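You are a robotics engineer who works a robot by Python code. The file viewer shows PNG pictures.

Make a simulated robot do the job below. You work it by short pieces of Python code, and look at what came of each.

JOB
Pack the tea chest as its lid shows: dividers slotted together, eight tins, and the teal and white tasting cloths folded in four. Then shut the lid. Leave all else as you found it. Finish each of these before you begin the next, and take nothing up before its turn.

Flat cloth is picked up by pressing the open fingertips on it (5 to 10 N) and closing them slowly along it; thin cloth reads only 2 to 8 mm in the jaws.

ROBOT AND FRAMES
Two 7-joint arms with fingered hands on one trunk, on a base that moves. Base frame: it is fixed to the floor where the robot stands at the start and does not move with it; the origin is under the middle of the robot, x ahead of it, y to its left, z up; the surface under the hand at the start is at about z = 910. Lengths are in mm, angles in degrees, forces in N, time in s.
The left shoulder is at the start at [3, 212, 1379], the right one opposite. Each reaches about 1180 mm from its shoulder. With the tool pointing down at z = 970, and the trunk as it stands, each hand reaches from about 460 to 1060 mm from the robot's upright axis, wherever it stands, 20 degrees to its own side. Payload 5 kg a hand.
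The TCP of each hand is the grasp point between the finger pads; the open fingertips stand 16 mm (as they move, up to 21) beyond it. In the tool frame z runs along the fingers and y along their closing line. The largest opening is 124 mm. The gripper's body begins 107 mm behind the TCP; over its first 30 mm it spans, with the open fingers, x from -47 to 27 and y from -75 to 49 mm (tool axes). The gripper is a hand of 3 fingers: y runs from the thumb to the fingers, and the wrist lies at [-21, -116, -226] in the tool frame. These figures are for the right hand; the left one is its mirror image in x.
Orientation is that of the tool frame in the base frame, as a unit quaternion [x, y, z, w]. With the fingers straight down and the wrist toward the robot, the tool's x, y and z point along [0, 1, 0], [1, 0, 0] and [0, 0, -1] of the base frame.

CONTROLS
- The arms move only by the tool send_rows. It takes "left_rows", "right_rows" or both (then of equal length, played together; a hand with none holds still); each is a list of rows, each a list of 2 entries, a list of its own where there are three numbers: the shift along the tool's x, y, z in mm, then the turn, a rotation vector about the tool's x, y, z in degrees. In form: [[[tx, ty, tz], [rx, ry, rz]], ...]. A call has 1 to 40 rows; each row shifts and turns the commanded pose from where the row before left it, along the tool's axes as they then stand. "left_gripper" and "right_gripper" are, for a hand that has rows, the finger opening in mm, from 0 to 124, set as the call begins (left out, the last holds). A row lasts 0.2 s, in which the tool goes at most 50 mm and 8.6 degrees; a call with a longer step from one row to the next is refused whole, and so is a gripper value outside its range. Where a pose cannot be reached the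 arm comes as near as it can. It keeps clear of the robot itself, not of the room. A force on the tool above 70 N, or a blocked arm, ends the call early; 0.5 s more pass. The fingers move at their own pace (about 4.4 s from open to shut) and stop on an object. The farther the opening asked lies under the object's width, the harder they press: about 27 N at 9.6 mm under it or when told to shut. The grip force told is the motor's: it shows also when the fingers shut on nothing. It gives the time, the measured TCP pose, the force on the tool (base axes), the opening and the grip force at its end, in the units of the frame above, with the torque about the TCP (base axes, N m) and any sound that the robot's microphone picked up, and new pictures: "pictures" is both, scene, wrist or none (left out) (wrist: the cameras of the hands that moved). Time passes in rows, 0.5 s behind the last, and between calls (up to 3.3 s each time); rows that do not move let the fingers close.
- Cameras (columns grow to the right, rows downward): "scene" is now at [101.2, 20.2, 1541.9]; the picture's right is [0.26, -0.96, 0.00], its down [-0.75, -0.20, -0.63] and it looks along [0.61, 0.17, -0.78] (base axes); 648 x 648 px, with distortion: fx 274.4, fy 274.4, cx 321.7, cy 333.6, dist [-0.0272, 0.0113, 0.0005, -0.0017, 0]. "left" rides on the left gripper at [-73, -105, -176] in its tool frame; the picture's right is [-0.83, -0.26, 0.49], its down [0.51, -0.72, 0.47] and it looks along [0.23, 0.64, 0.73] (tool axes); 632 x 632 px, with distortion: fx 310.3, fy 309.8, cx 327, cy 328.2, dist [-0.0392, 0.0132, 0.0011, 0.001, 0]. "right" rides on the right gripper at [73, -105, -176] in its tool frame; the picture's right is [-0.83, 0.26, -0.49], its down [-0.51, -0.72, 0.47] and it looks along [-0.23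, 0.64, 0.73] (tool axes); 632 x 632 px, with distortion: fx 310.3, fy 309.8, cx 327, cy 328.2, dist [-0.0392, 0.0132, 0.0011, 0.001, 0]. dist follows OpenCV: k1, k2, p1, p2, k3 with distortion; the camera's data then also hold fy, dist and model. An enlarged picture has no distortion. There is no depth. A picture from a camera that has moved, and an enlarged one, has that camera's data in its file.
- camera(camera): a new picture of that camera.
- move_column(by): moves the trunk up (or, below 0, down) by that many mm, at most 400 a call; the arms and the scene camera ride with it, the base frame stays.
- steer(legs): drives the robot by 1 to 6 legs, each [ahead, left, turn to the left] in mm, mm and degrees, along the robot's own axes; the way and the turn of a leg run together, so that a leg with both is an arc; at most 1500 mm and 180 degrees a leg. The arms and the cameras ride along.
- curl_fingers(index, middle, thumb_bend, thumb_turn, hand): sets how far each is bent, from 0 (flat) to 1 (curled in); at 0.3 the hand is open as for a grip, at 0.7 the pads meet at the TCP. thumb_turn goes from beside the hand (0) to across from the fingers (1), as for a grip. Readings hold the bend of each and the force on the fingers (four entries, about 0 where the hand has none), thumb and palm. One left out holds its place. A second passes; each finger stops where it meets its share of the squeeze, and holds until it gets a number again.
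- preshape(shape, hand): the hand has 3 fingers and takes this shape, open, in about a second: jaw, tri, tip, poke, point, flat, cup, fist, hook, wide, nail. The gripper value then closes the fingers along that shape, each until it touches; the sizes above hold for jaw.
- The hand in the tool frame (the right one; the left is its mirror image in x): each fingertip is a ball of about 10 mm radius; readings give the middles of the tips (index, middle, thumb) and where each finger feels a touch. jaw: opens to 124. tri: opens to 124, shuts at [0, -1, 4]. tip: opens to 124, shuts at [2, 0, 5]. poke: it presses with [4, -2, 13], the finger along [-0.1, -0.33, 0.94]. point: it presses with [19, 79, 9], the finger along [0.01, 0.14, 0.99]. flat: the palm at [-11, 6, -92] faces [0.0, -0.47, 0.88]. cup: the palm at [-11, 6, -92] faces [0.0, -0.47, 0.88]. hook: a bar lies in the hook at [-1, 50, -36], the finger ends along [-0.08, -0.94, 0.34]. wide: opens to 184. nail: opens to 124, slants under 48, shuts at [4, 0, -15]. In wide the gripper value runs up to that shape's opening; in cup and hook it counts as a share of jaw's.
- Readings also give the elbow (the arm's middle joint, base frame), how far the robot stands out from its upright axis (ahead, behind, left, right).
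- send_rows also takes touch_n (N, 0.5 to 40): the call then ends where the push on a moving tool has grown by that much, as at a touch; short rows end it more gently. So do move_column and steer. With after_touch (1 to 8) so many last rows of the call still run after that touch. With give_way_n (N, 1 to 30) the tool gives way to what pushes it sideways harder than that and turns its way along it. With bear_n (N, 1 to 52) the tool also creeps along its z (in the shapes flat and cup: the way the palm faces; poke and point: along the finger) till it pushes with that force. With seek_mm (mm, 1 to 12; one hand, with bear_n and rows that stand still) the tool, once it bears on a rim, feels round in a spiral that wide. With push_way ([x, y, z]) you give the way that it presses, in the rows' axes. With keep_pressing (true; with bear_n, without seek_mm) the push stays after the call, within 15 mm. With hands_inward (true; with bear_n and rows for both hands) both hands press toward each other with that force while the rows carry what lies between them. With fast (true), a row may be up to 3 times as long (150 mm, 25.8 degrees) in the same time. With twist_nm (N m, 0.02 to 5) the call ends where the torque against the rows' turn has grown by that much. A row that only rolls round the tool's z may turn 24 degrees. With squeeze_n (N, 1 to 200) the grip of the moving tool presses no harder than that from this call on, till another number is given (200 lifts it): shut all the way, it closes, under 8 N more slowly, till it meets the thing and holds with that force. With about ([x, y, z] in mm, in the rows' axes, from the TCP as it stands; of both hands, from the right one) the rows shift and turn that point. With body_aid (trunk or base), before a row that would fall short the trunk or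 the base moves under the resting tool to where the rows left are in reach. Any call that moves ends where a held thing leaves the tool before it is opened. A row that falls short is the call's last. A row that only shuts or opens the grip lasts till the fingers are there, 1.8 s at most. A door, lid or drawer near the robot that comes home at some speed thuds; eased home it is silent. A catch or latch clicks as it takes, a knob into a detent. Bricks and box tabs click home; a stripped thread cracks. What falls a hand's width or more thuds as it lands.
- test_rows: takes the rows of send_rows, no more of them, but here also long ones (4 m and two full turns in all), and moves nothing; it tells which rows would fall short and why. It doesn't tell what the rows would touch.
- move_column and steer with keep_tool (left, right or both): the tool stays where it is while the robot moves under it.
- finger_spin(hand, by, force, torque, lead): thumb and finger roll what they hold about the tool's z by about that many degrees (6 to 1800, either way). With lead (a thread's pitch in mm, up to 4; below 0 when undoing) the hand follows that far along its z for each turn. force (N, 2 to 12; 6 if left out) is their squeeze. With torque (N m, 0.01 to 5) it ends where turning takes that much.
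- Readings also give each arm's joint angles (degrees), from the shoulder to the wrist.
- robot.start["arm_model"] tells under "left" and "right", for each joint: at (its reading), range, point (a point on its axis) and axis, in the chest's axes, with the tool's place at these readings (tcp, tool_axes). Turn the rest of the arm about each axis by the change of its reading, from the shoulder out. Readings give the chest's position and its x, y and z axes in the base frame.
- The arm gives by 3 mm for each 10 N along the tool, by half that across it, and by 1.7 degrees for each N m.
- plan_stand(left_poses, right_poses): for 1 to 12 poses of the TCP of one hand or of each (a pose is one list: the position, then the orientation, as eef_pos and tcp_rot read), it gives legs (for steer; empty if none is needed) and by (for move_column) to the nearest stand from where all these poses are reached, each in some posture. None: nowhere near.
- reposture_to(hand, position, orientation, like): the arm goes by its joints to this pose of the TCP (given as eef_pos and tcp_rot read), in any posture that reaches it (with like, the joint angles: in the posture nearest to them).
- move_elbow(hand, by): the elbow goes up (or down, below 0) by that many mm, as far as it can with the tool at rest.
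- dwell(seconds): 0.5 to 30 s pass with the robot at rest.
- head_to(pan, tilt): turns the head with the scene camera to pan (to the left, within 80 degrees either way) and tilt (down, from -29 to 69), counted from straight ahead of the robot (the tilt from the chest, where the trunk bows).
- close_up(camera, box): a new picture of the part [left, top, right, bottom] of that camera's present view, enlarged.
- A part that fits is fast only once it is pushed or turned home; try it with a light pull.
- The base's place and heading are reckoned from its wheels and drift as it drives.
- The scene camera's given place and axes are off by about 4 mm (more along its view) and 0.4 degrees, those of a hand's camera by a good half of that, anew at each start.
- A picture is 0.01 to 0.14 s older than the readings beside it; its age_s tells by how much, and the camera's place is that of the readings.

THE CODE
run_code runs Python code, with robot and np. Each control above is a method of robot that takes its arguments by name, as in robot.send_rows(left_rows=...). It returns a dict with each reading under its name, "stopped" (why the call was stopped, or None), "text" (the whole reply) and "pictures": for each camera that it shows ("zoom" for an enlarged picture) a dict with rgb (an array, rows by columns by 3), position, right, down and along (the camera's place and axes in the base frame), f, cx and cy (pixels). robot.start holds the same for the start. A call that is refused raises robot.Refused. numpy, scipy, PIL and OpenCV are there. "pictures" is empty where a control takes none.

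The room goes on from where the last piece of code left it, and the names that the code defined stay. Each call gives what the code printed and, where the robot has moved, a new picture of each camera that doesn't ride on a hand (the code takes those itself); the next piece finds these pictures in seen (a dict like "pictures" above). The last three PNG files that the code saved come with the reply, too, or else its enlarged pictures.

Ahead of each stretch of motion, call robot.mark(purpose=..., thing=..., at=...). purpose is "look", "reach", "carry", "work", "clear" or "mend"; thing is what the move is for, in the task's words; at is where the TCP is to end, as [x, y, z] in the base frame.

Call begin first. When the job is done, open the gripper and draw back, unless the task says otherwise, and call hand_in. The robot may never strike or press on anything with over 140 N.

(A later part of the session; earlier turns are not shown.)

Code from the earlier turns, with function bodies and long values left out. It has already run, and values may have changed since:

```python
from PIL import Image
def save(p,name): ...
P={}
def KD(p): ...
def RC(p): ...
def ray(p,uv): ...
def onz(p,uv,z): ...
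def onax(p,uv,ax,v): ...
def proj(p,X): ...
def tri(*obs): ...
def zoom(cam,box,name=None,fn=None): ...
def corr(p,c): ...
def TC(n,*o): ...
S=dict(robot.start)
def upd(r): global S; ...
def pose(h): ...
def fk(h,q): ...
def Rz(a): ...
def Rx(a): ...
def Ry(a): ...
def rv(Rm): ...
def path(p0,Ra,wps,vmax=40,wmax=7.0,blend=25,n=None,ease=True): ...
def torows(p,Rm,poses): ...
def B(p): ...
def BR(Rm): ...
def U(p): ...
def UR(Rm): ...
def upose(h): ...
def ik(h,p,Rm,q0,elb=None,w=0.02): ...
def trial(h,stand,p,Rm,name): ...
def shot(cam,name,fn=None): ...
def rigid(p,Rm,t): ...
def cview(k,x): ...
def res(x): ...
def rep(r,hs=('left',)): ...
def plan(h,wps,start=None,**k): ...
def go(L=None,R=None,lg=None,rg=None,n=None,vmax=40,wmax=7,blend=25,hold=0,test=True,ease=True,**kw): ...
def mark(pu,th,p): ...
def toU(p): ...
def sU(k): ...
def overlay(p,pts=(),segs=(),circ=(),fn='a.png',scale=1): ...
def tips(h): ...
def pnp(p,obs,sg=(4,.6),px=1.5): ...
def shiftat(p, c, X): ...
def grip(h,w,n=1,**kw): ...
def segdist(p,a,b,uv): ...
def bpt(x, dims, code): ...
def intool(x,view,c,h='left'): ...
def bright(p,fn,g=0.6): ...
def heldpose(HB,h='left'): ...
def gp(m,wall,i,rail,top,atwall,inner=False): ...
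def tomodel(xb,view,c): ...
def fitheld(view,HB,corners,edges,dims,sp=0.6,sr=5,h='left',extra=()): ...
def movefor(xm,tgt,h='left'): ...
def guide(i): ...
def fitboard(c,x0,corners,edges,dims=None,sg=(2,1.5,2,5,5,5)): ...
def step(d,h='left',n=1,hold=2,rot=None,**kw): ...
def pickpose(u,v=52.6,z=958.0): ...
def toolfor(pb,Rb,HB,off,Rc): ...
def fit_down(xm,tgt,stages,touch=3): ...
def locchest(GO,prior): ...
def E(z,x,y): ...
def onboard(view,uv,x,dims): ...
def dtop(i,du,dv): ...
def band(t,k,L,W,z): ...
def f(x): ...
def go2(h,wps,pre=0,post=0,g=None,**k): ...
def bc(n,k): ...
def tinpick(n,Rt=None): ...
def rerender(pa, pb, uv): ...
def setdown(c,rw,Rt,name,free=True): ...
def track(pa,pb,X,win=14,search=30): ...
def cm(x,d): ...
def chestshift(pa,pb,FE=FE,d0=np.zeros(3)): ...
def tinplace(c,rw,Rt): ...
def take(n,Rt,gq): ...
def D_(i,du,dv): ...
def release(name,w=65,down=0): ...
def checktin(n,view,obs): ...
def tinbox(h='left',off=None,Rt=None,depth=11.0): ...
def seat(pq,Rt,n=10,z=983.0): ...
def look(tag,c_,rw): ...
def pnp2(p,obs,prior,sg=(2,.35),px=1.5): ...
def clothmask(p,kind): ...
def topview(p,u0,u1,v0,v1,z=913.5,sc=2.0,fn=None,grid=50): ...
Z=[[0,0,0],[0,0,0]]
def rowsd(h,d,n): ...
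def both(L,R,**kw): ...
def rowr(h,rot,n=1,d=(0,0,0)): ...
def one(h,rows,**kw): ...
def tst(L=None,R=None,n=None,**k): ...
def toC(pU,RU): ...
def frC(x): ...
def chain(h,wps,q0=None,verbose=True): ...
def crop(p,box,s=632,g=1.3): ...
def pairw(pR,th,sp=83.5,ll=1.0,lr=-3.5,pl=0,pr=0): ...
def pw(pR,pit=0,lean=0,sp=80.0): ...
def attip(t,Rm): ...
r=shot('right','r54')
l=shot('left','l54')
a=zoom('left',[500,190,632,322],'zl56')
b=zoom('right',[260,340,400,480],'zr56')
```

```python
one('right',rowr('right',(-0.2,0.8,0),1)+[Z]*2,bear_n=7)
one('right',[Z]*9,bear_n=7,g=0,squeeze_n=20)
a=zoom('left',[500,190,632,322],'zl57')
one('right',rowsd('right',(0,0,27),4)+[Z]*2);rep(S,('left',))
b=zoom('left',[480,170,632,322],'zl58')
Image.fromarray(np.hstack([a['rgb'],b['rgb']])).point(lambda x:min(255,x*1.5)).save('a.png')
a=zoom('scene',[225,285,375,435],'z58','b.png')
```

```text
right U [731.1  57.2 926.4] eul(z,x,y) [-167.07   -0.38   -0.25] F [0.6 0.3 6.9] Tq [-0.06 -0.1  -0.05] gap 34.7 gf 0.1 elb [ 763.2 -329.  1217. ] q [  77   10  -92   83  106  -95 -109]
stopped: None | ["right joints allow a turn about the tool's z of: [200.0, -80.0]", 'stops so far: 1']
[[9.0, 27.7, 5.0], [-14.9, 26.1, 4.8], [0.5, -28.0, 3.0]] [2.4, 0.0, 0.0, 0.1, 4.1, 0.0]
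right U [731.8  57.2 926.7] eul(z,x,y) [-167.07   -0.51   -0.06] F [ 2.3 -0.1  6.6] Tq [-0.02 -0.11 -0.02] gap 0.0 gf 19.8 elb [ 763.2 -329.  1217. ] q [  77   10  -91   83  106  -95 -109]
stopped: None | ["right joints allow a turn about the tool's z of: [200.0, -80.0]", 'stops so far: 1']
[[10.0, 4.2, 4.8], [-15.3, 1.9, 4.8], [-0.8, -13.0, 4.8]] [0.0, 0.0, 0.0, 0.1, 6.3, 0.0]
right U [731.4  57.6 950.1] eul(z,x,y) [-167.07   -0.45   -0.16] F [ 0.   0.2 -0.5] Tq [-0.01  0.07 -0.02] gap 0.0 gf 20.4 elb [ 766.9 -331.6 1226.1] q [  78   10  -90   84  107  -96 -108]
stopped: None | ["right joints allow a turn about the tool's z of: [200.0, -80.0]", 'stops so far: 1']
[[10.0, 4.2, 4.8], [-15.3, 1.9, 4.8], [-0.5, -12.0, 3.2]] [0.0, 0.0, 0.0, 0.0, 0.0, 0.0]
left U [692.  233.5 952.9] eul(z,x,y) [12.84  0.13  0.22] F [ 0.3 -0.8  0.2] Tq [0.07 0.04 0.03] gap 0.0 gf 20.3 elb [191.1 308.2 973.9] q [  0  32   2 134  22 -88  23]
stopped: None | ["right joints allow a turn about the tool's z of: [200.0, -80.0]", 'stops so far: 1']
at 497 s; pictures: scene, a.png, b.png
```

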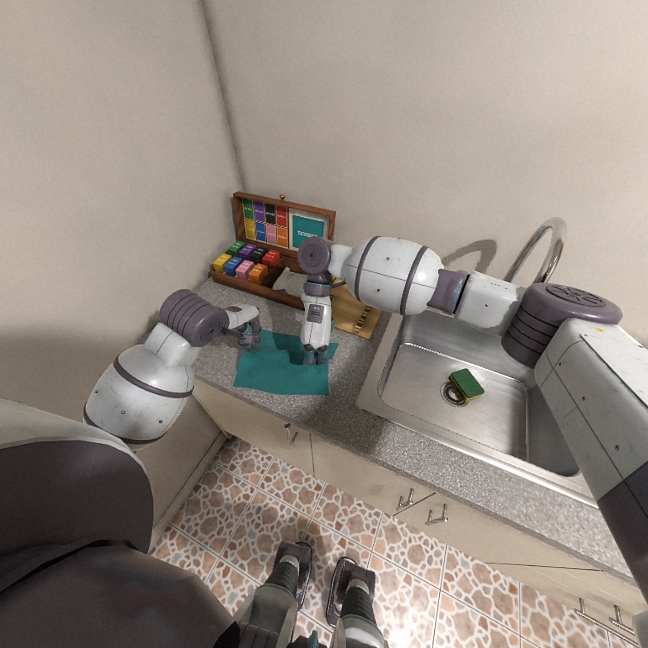

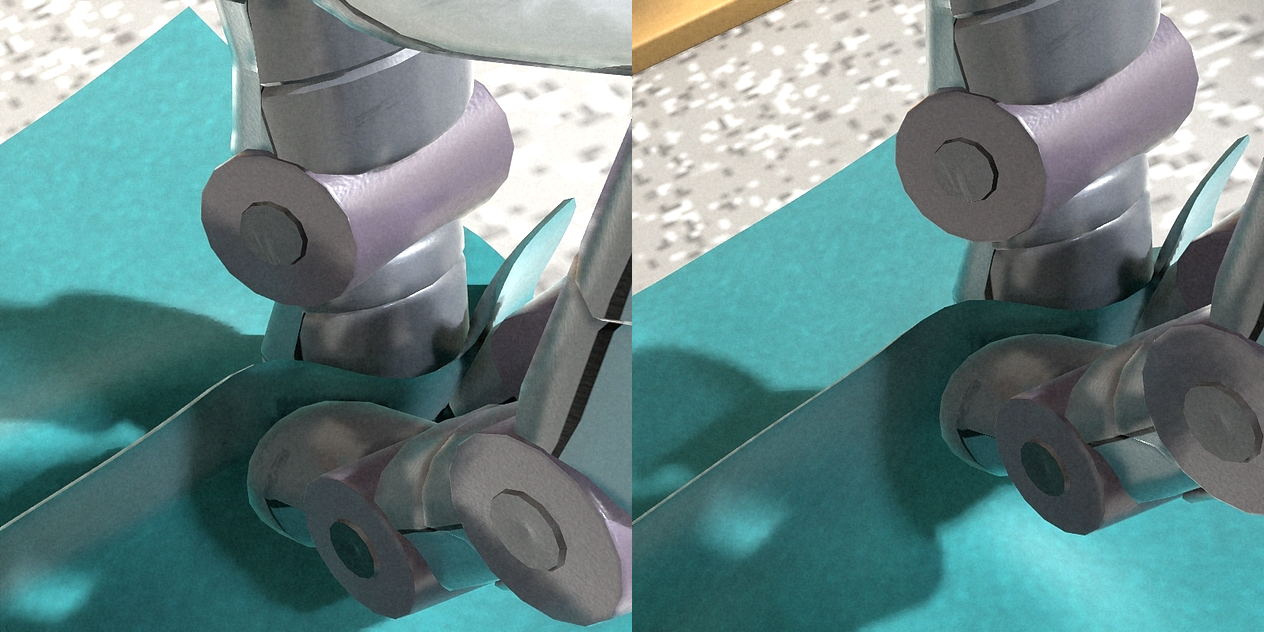

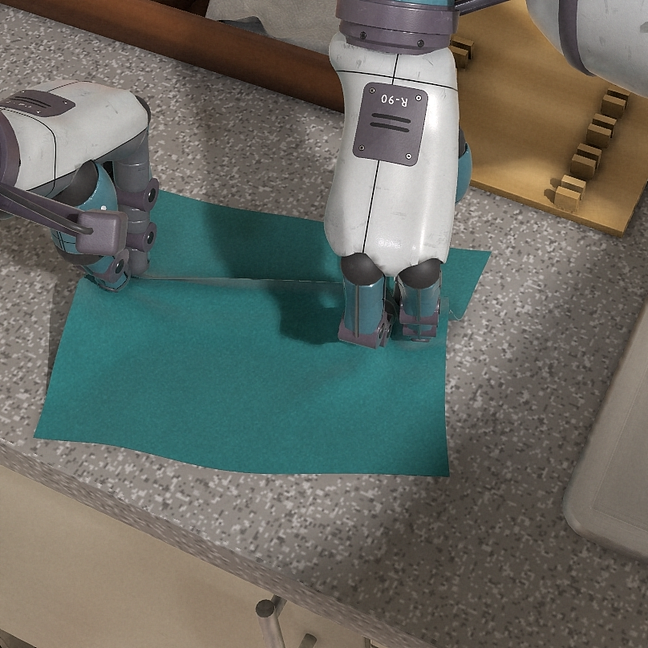

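```python
z=sU('z58');pl,Rl=upose('left');pr,Rr=upose('right')
d=(pl-pr)[:2];sp=np.linalg.norm(d);d/=sp;nrm=np.array([d[1],-d[0]]);print(sp,d)
for nm,uv in[('nl',(34,437)),('nr',(449,477)),('fr',(490,252))]:
    X=onz(z,uv,913.5);print(nm,X,'across',(X[:2]-pr[:2])@nrm,'along',(X[:2]-pr[:2])@d)
z53=sU('z53')
mark('carry','teal tasting cloth',(810,228,1062))
sp=sp-0.5
L=[(pl+[0,0,45],Rl),((735,232,1050),E(9,0,0)),((812,228,1064),E(0,0,0))]
c9=np.array([np.sin(np.radians(9)),-np.cos(np.radians(9)),0])*sp
R=[(pr+[0,0,45],Rr),(np.array([735,232,1046])+c9,E(189,-0.5,0)),((812,228-sp,1058),E(180,-0.5,0))]
go(L=L,R=R,vmax=16,wmax=4,blend=20,hold=2)
a=zoom('scene',[245,270,375,400],'z59','b.png')
r=shot('right','r59');l=shot('left','l59')
Image.fromarray(np.hstack([l['rgb'],r['rgb']])).save('c.png')
```

```text
180.2632796772543 [-0.2  1. ]
nl [581.8 232.6 913.5] across -107.73272726063145 along 203.5119860442529
nr [661.1  -2.1 913.5] across -81.6577614562979 along -42.846474262209085
fr [822.   39.  913.5] across 84.36083529828741 along -37.872975126461434
left U [ 813.1  228.  1067.5] eul(z,x,y) [-0.09  0.13 -0.34] F [-0.2 -0.7  0.1] Tq [ 0.09 -0.01  0.05] gap 0.0 gf 20.5 elb [ 362.8  345.6 1016. ] q [ 26  34  -6 123  36 -96  15]
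right U [ 812.    47.8 1057.3] eul(z,x,y) [179.9   -0.66  -0.11] F [ 0.1  0.4 -0.2] Tq [-0.06  0.04  0.01] gap 0.0 gf 20.1 elb [ 783.6 -352.7 1284.9] q [  84   13  -84   79  114  -99 -102]
stopped: None | ["left joints allow a turn about the tool's z of: [210.0, -40.0]", "right joints allow a turn about the tool's z of: [220.0, -80.0]", 'stops so far: 1']
at 502 s; pictures: scene, b.png, c.png
```

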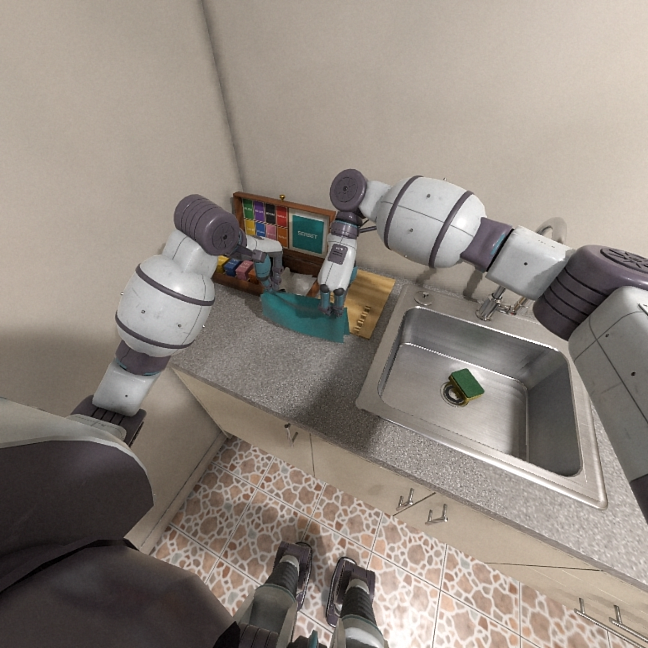

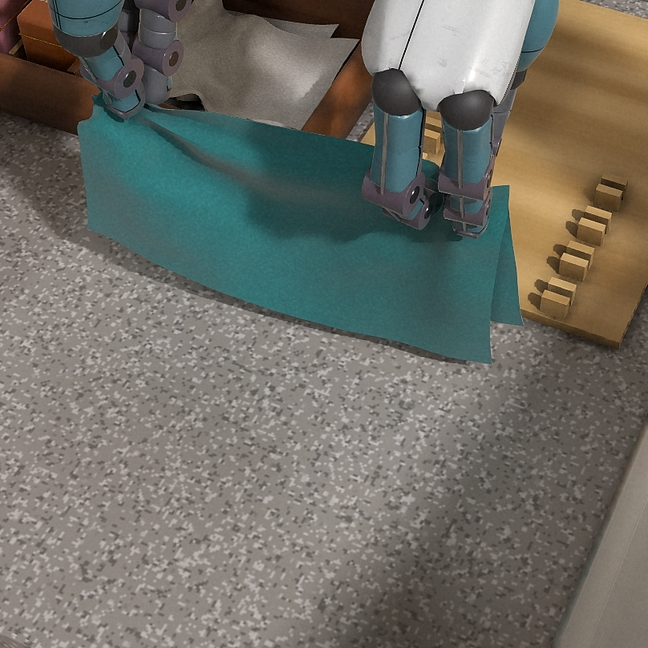

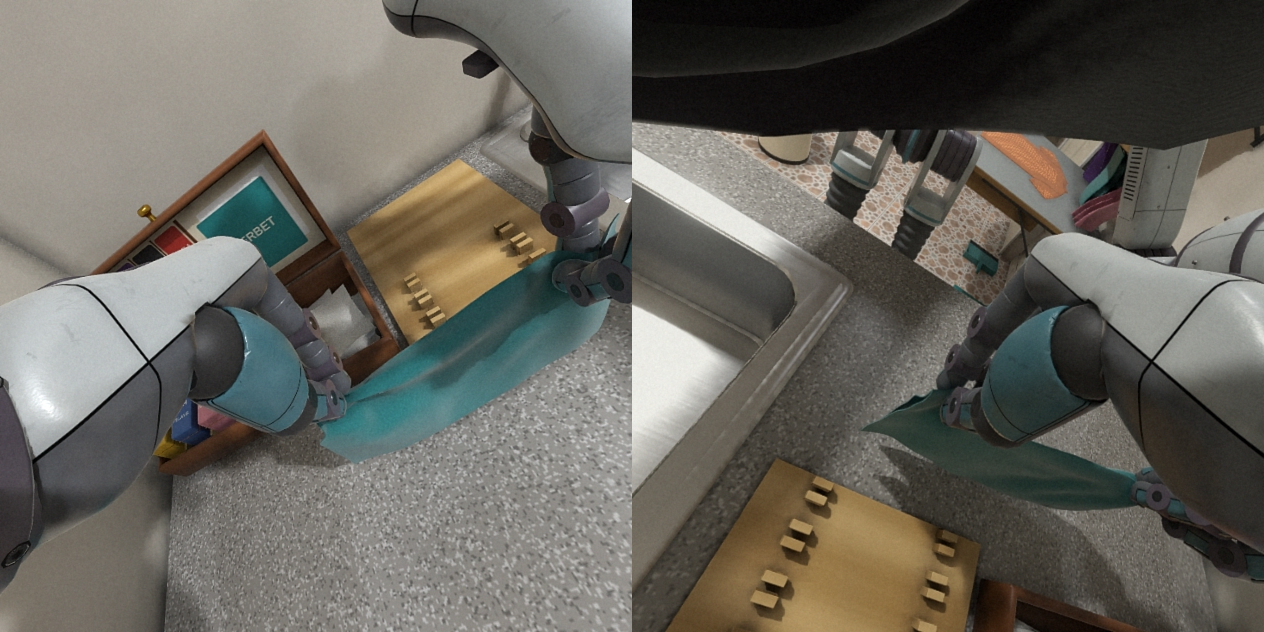

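```python
z=sU('z59');l=toU(P['l59']);r=toU(P['r59'])
print(tri((z,(88,229)),(l,(352,463))),tri((z,(523,325)),(r,(862-632,430))),[onz(z,(490,363),zz) for zz in(965,955,945)])
mark('work','teal tasting cloth',(668,228,940))
wl=[((806,228,1046),E(0,0,-2)),((760,228,1018),E(0,0,-9)),((710,228,980),E(0,-0.5,-16)),((668,228,941),E(0,-1,-22))]
wr=[((808,48.5,1030),E(180,-0.5,3)),((768,48.5,1004),E(180,-0.5,12)),((722,48.5,972),E(180,-0.5,22)),((680,48.5,940),E(180,-0.5,30))]
chain('left',wl)
go(L=wl,R=wr,vmax=16,wmax=4,blend=15)
r=toU(zoom('right',[200,340,550,632],'zr60'))
topview(r,630,830,-20,290,z=917,sc=2.6,fn='a.png',grid=25)
a=zoom('left',[300,190,632,522],'zl60');bright(a,'c.png',1.4)
```

```text
(array([803.8, 276.9, 940.7]), array([1.1, 1.1])) (array([831.3,  11.6, 955.4]), array([0.9, 0.9])) [array([792.3,  15.1, 965. ]), array([799.6,  17.4, 955. ]), array([806.9,  19.7, 945. ])]
left [ 806  228 1046] err 0.0 0.0 q [ 22  34  -5 124  34 -92  15] elb [ 337.  341. 1005.] wr [ 682.  249. 1267.]
left [ 760  228 1018] err 0.0 0.0 q [  8  33   2 131  32 -82  13] elb [246. 325. 982.] wr [ 610.  249. 1223.]
left [710 228 980] err 0.0 0.0 q [ -7  30   9 136  30 -67   8] elb [139. 287. 972.] wr [ 537.  251. 1165.]
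left [668 228 941] err 0.0 0.0 q [-20  27  13 136  30 -51   3] elb [ 50. 247. 984.] wr [ 476.  252. 1106.]
left U [667.1 227.1 941.2] eul(z,x,y) [  0.25  -1.29 -22.  ] F [ 0.9 -0.7  1.2] Tq [ 0.01  0.23 -0.01] gap 0.0 gf 19.9 elb [ 48.5 252.4 987. ] q [-20  27  12 136  29 -51   4]
right U [680.2  48.4 940.2] eul(z,x,y) [-179.78   -0.52   29.99] F [-1.4  0.2 -1.1] Tq [ 0.04 -0.23  0.03] gap 0.0 gf 20.1 elb [ 775.3 -358.5 1252.9] q [ 82  13 -99 110  79 -81 -72]
stopped: None | ["left joints allow a turn about the tool's z of: [210.0, -40.0]", "right joints allow a turn about the tool's z of: [210.0, -100.0]", 'stops so far: 1']
at 505 s; pictures: scene, a.png, c.png
```

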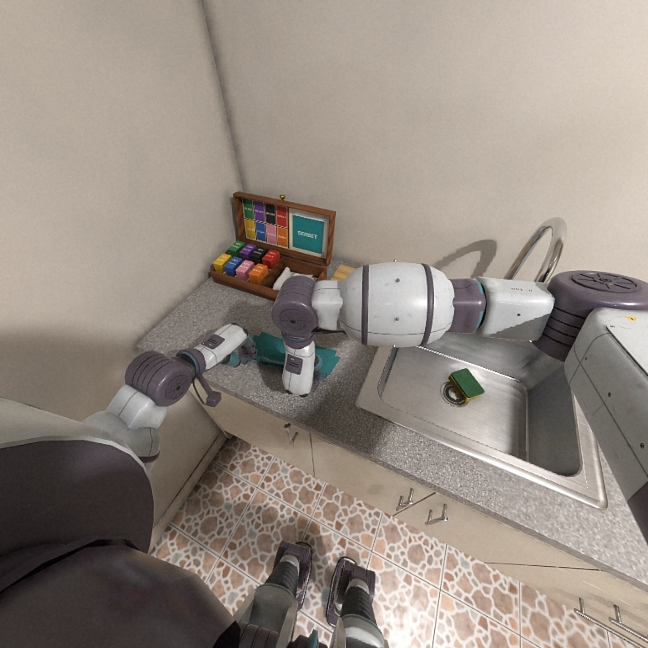

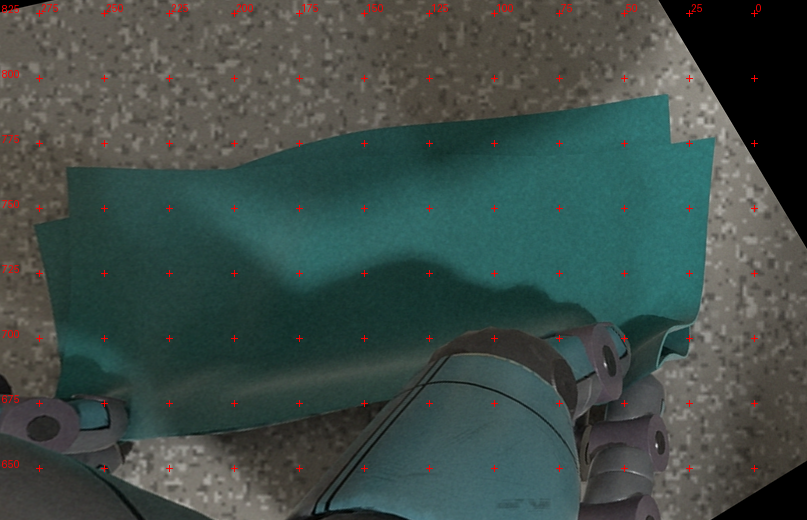

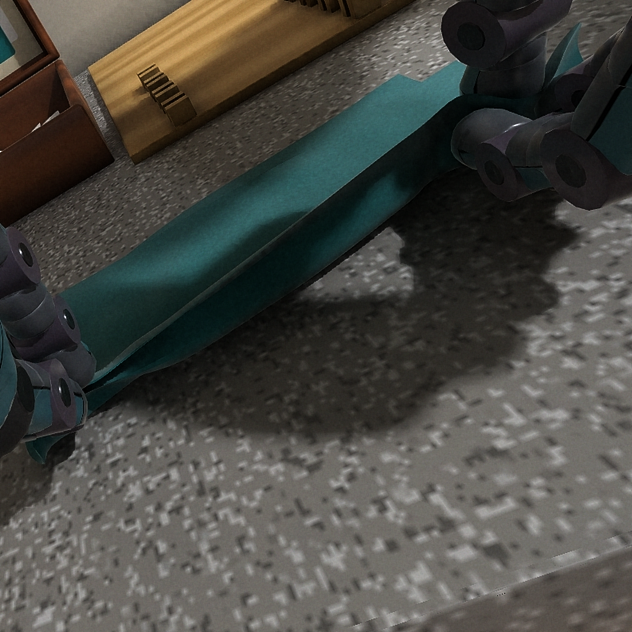

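```python
mark('clear','teal tasting cloth',(652,228,939))
both([Z]*2+rowsd('left',(-15,0,-2),5)+[Z],[Z]*3+rowsd('right',(-24,0,-2),5),left_gripper=28,right_gripper=28)
r=toU(zoom('right',[200,340,550,632],'zr61'))
topview(r,620,820,-20,290,z=917,sc=2.6,fn='a.png',grid=25)
a=zoom('left',[300,160,632,492],'zl61');bright(a,'c.png',1.4)
```

```text
left U [652.1 227.6 939.8] eul(z,x,y) [  0.16  -1.34 -21.9 ] F [ 0.2 -0.1  0.8] Tq [0.04 0.15 0.02] gap 27.0 gf 0.1 elb [ 30.9 250.5 995.1] q [-23  27  14 138  30 -49   4]
right U [655.7  48.  938.4] eul(z,x,y) [-179.8    -0.45   29.91] F [-1.2 -0.5 -1.1] Tq [ 0.05 -0.22  0.02] gap 28.6 gf 0.1 elb [ 774.2 -353.4 1247.2] q [ 81  13 -99 112  78 -81 -69]
stopped: None | ["left joints allow a turn about the tool's z of: [210.0, -40.0]", "right joints allow a turn about the tool's z of: [220.0, -90.0]", 'stops so far: 1']
left [[-8.1, 23.7, 4.8], [16.1, 22.6, 5.2], [-0.4, -25.1, 4.6]] [0.0, 0.0, 0.1, 0.1, 0.0, 0.0]
right [[8.9, 23.9, 4.7], [-16.3, 23.9, 5.4], [0.0, -25.4, 4.1]] [0.0, 0.1, 0.1, 0.1, 0.0, 0.0]
at 509 s; pictures: scene, a.png, c.png
```

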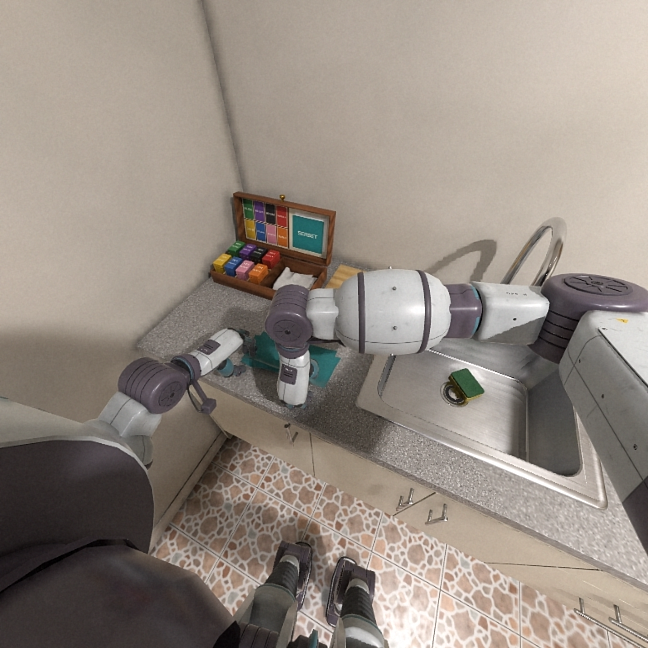

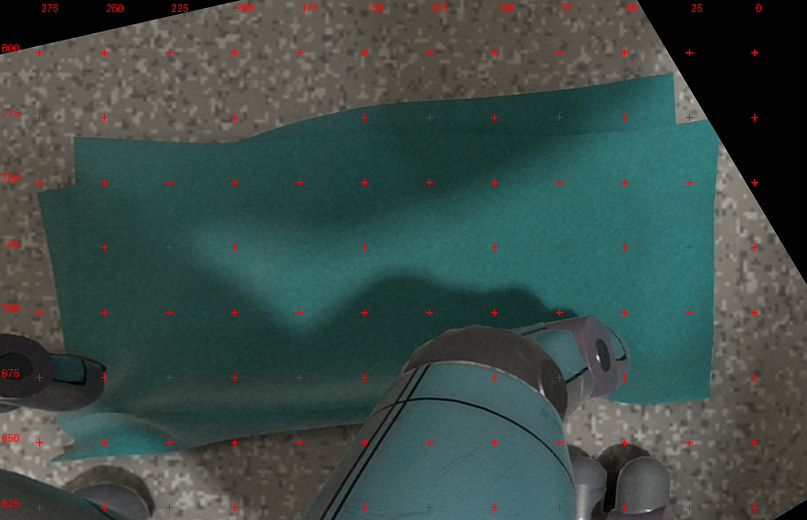

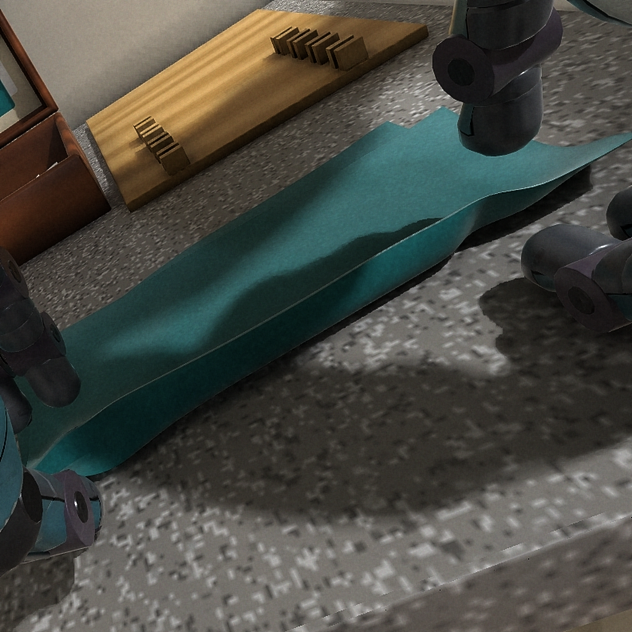

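```python
mark('reach','teal tasting cloth',(759,149,950))
go(L=[((665,228,968),E(-4,-1,-17)),((728,205,988),E(-38,0,-4))],R=[((655,46,968),E(174,-1,24)),((668,72,988),E(138,-2,6))],vmax=28,wmax=6.5,blend=15,lg=46,rg=46)
assert U(S['left_elbow'])[1]<420
go(L=[((758,156,970),E(-80,0,0.5)),((760,149,952),E(-84,0,0.7))],R=[((675,132,970),E(100,-2.5,-0.5)),((676,140.2,952),E(96,-1.5,-0.6))],vmax=25,wmax=6,blend=12,hold=1)
l=shot('left','l62');r=shot('right','r62')
A=topview(toU(l),630,810,-10,300,z=918,sc=2.5,fn='a.png',grid=25);Bv=topview(toU(r),630,810,-10,300,z=918,sc=2.5,fn='b.png',grid=25)
Image.fromarray(np.vstack([np.array(Image.open('a.png')),np.array(Image.open('b.png'))])).point(lambda x:min(255,x*1.3)).save('a.png')
zoom('scene',[225,305,355,435],'z62','b.png')
Image.fromarray(np.hstack([l['rgb'],r['rgb']])).save('c.png')
```

```text
left U [727.3 204.6 988. ] eul(z,x,y) [-38.     0.08  -3.66] F [ 0.1 -0.4  0.5] Tq [0.09 0.06 0.01] gap 45.1 gf 0.0 elb [ 233.   434.8 1083.9] q [ 10  52  -7 124  67 -69 -16]
right U [667.3  72.  988.2] eul(z,x,y) [138.1   -1.85   6.13] F [-0.1 -0.2 -0.5] Tq [ 0.03  0.   -0.02] gap 44.1 gf 0.0 elb [ 759.7 -421.7 1210.9] q [ 75  21 -85 109  90 -70 -45]
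stopped: None | ["left joints allow a turn about the tool's z of: [190.0, -90.0]", "right joints allow a turn about the tool's z of: [120.0, -140.0]", 'stops so far: 1']
Traceback (most recent call last):
  File "code207", line 3, in <module>
    assert U(S['left_elbow'])[1]<420
           ^^^^^^^^^^^^^^^^^^^^^^^^^
AssertionError
at 511 s; pictures: scene
```

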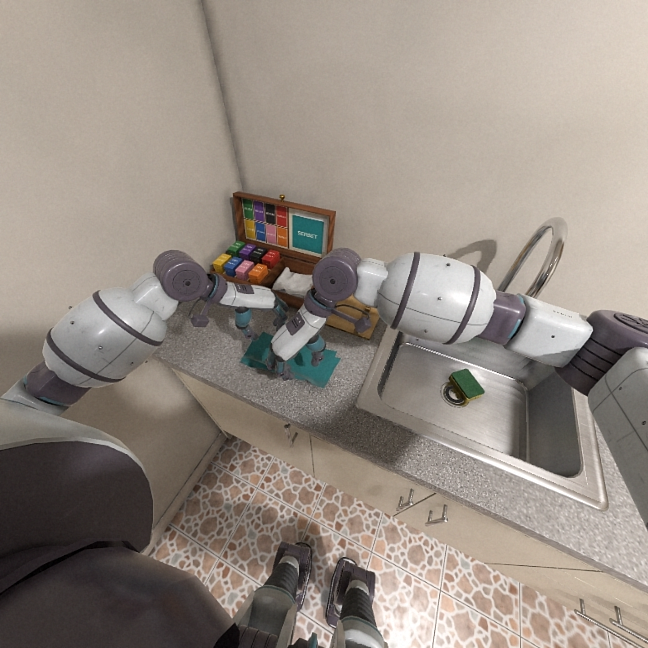

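```python
zoom('scene',[225,305,355,435],'z62a')
chain('left',[((758,156,970),E(-80,0,0.5)),((760,149,952),E(-84,0,0.7))])
go(L=[((758,156,970),E(-80,0,0.5)),((760,149,952),E(-84,0,0.7))],R=[((675,132,970),E(100,-2.5,-0.5)),((676,140.2,952),E(96,-1.5,-0.6))],vmax=25,wmax=6,blend=12,hold=1)
l=shot('left','l62');r=shot('right','r62')
A=topview(toU(l),630,810,-10,300,z=918,sc=2.5,fn='a.png',grid=25);Bv=topview(toU(r),630,810,-10,300,z=918,sc=2.5,fn='b.png',grid=25)
Image.fromarray(np.vstack([np.array(Image.open('a.png')),np.array(Image.open('b.png'))])).point(lambda x:min(255,x*1.3)).save('a.png')
topview(sU('z62a'),630,810,-10,300,z=915,sc=2.5,fn='b.png',grid=25)
Image.fromarray(np.hstack([l['rgb'],r['rgb']])).save('c.png')
```

```text
left [758 156 970] err 0.0 0.0 q [ 30  43 -21 110  82 -90 -53] elb [ 357.  399. 1062.] wr [ 759.  272. 1197.]
left [760 149 952] err 0.0 0.0 q [ 30  42 -23 108  82 -90 -57] elb [ 363.  392. 1057.] wr [ 769.  264. 1179.]
left U [761.  148.7 952.5] eul(z,x,y) [-84.01   0.19   0.55] F [ 0.  -0.3  0.5] Tq [ 0.1   0.02 -0.01] gap 45.1 gf 0.0 elb [ 364.1  406.2 1074.1] q [ 32  45 -27 108  84 -87 -57]
right U [676.9 140.3 951.8] eul(z,x,y) [95.75 -1.52 -0.95] F [ 0.1 -0.1 -0.3] Tq [0.03 0.02 0.  ] gap 44.1 gf 0.1 elb [ 732.7 -418.1 1150.9] q [ 67  20 -84 110  59 -58   2]
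stopped: None | ["left joints allow a turn about the tool's z of: [150.0, -90.0]", "right joints allow a turn about the tool's z of: [90.0, -80.0]", 'stops so far: 1']
at 513 s; pictures: scene, a.png, b.png, c.png
```

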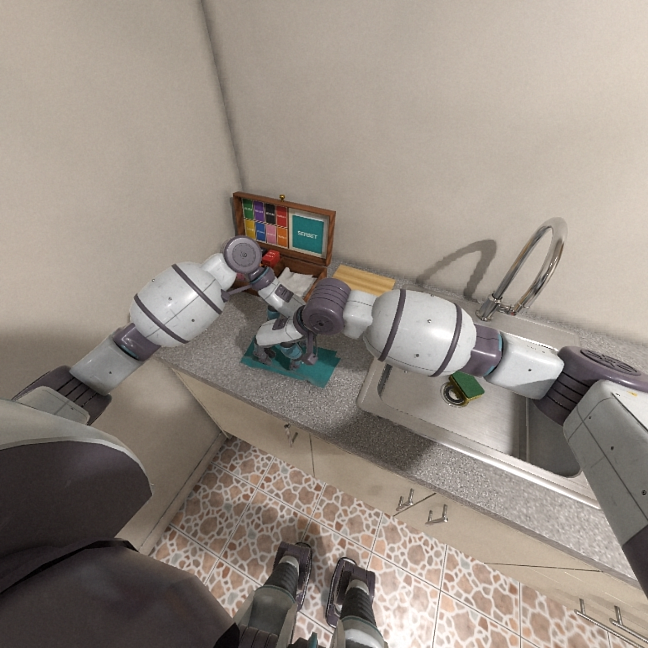

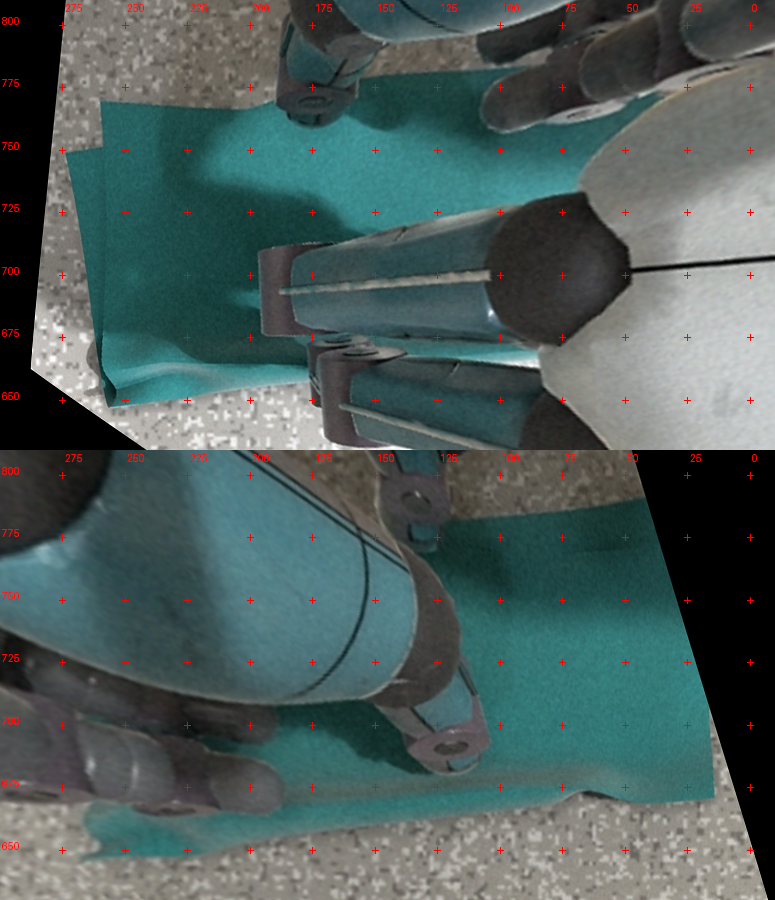

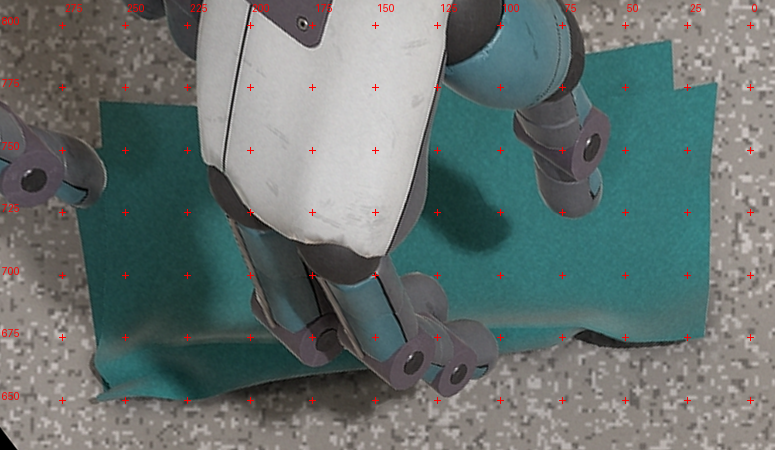

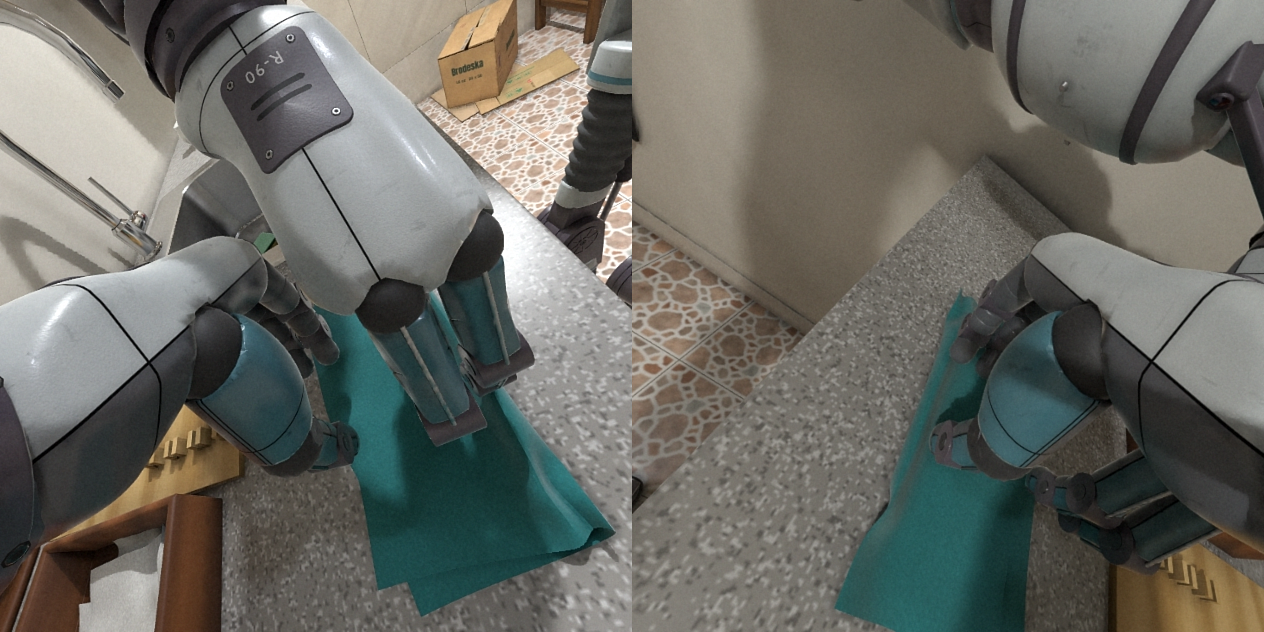

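```python
mark('reach','teal tasting cloth',(747.5,144,928))
go(L=[((748,143.5,944),E(-85,0,0.6)),((747.5,143.5,933),E(-85,0,0.6))],R=[((668,137,944),E(95,-1.6,-0.6)),((668,137,933),E(95,-1.6,-0.6))],vmax=8,blend=4)
both([Z]*6,[Z]*6,bear_n=8);print(tips('left'),tips('right'))
l=shot('left','l63');r=shot('right','r63')
A=topview(toU(l),630,810,-10,300,z=918,sc=2.5,fn='a.png',grid=25);Bv=topview(toU(r),630,810,-10,300,z=918,sc=2.5,fn='b.png',grid=25)
Image.fromarray(np.vstack([np.array(Image.open('a.png')),np.array(Image.open('b.png'))])).point(lambda x:min(255,x*1.3)).save('a.png')
zoom('scene',[235,325,335,425],'z63','b.png')
```

```text
left U [747.4 144.1 932.2] eul(z,x,y) [-84.82   0.07   0.57] F [0.2 0.1 0.1] Tq [ 0.    0.06 -0.02] gap 45.1 gf 0.1 elb [ 349.6  405.6 1068. ] q [ 29  45 -27 109  83 -86 -58]
right U [667.6 136.7 933.9] eul(z,x,y) [95.31 -1.55 -0.37] F [ 0.3 -0.2 -0.4] Tq [0.06 0.05 0.03] gap 44.1 gf 0.0 elb [ 726.6 -420.1 1141.1] q [ 65  20 -85 111  57 -57   3]
stopped: None | ["left joints allow a turn about the tool's z of: [150.0, -90.0]", "right joints allow a turn about the tool's z of: [90.0, -80.0]", 'stops so far: 1']
left U [747.  143.6 925.8] eul(z,x,y) [-84.82   0.27   0.31] F [ 1.2 -0.4  8.8] Tq [-0.15 -0.01 -0.03] gap 44.9 gf 0.1 elb [ 347.5  404.9 1065.9] q [ 29  45 -27 108  83 -85 -59]
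right U [667.4 137.4 928. ] eul(z,x,y) [95.31 -1.78 -0.34] F [ 0.6 -0.5 10.6] Tq [-0.1   0.04  0.01] gap 43.7 gf 0.1 elb [ 725.7 -418.8 1138.2] q [ 65  20 -85 110  56 -57   3]
stopped: None | ["left joints allow a turn about the tool's z of: [150.0, -90.0]", "right joints allow a turn about the tool's z of: [90.0, -80.0]", 'stops so far: 1']
left [[-8.2, 32.6, 4.8], [15.9, 31.8, 4.8], [0.2, -34.0, 4.2]] [0.1, 0.0, 0.0, 0.0, 0.1, 0.1]
right [[8.5, 31.8, 4.7], [-15.6, 31.6, 4.9], [-0.4, -34.1, 4.0]] [0.5, 0.1, 0.0, 0.0, 0.0, 0.1]
[array([741.8, 110.4, 920.8]), array([765.7, 113.4, 920.9]), array([744.1, 177.5, 921.8])] [array([656.1, 168.3, 923.2]), array([680.1, 170.3, 923.8]), array([671.1, 103.5, 923.8])]
at 517 s; pictures: scene, a.png, b.png
```

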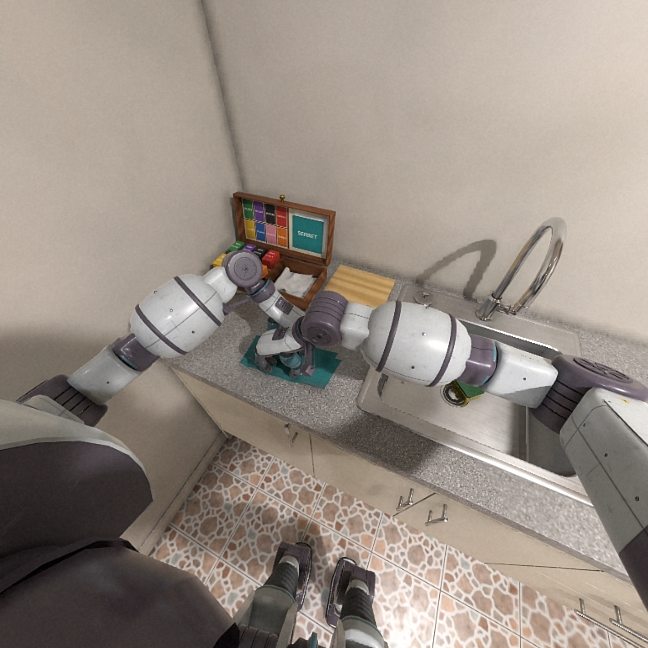

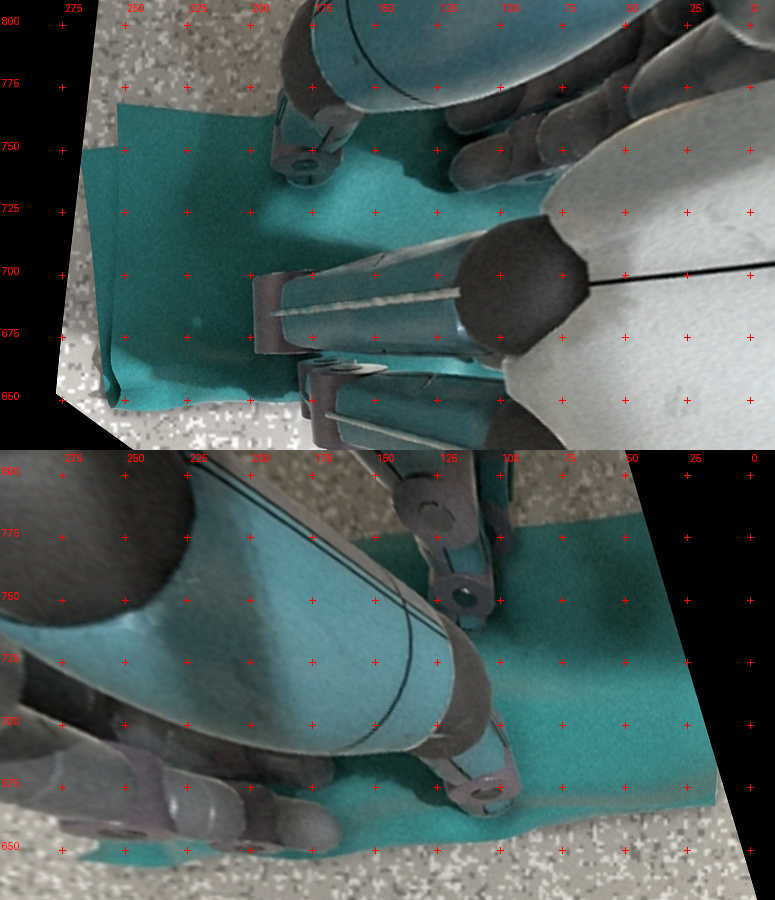

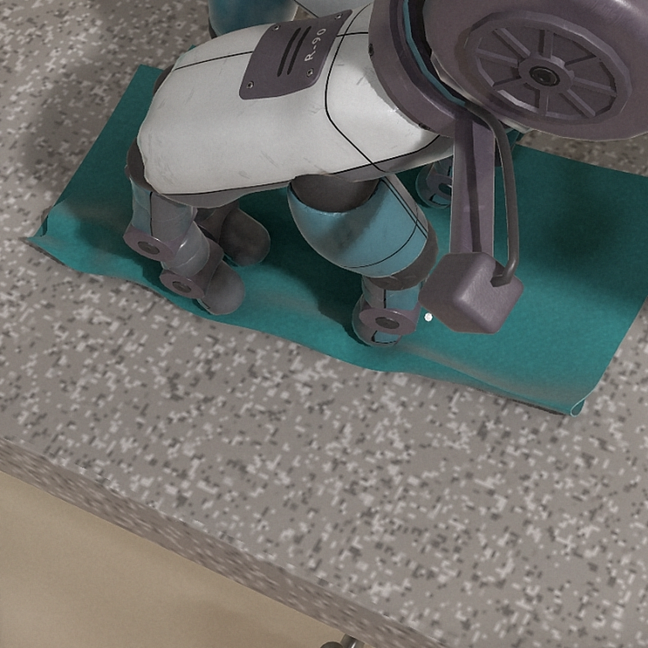

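```python
mark('work','teal tasting cloth',(747,143.6,926))
both(rowr('left',(-0.35,0,0),1)+[Z]*11,rowr('right',(-0.2,0,0),1)+[Z]*11,bear_n=8,left_gripper=0,right_gripper=0,squeeze_n=20)
print(tips('left'),tips('right'))
l=shot('left','l64');r=shot('right','r64')
A=topview(toU(l),630,810,-10,300,z=918,sc=2.5,fn='a.png',grid=25);Bv=topview(toU(r),630,810,-10,300,z=918,sc=2.5,fn='b.png',grid=25)
Image.fromarray(np.vstack([np.array(Image.open('a.png')),np.array(Image.open('b.png'))])).point(lambda x:min(255,x*1.3)).save('a.png')
zoom('scene',[235,325,345,435],'z64','b.png')
a=zoom('left',[280,320,600,632],'zl64');b=zoom('right',[190,340,482,632],'zr64')
Image.fromarray(np.hstack([a['rgb'],b['rgb']])).point(lambda x:min(255,x*1.5)).save('c.png')
```

```text
left U [746.  143.3 926.3] eul(z,x,y) [-84.82   0.32   0.65] F [-2.1 -0.6  7.6] Tq [ 0.12  0.05 -0.01] gap 0.0 gf 19.9 elb [ 347.6  405.  1066.8] q [ 29  45 -27 108  82 -85 -59]
right U [667.7 136.9 927. ] eul(z,x,y) [95.3  -1.79 -0.46] F [ 0.4 -0.4  6.8] Tq [ 0.02 -0.05  0.  ] gap 0.0 gf 19.8 elb [ 724.3 -419.7 1137. ] q [ 65  20 -85 110  56 -57   3]
stopped: None | ["left joints allow a turn about the tool's z of: [150.0, -90.0]", "right joints allow a turn about the tool's z of: [90.0, -80.0]", 'stops so far: 1']
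left [[-7.1, 5.5, 5.9], [16.2, 3.6, 5.2], [-0.2, -14.6, 3.3]] [0.0, 0.0, 0.0, 0.1, 0.8, 0.0]
right [[5.7, 2.9, 4.9], [-15.7, 5.8, 5.0], [-5.8, -10.9, 3.2]] [1.2, 0.1, 0.1, 0.0, 0.1, 0.0]
[array([739.5, 137.3, 920.3]), array([762.5, 141.3, 921.1]), array([744.5, 157.9, 923.2])] [array([661.9, 139.3, 921.9]), array([683. , 144.2, 922.5]), array([674.6, 126.6, 923.9])]
at 521 s; pictures: scene, a.png, b.png, c.png
```

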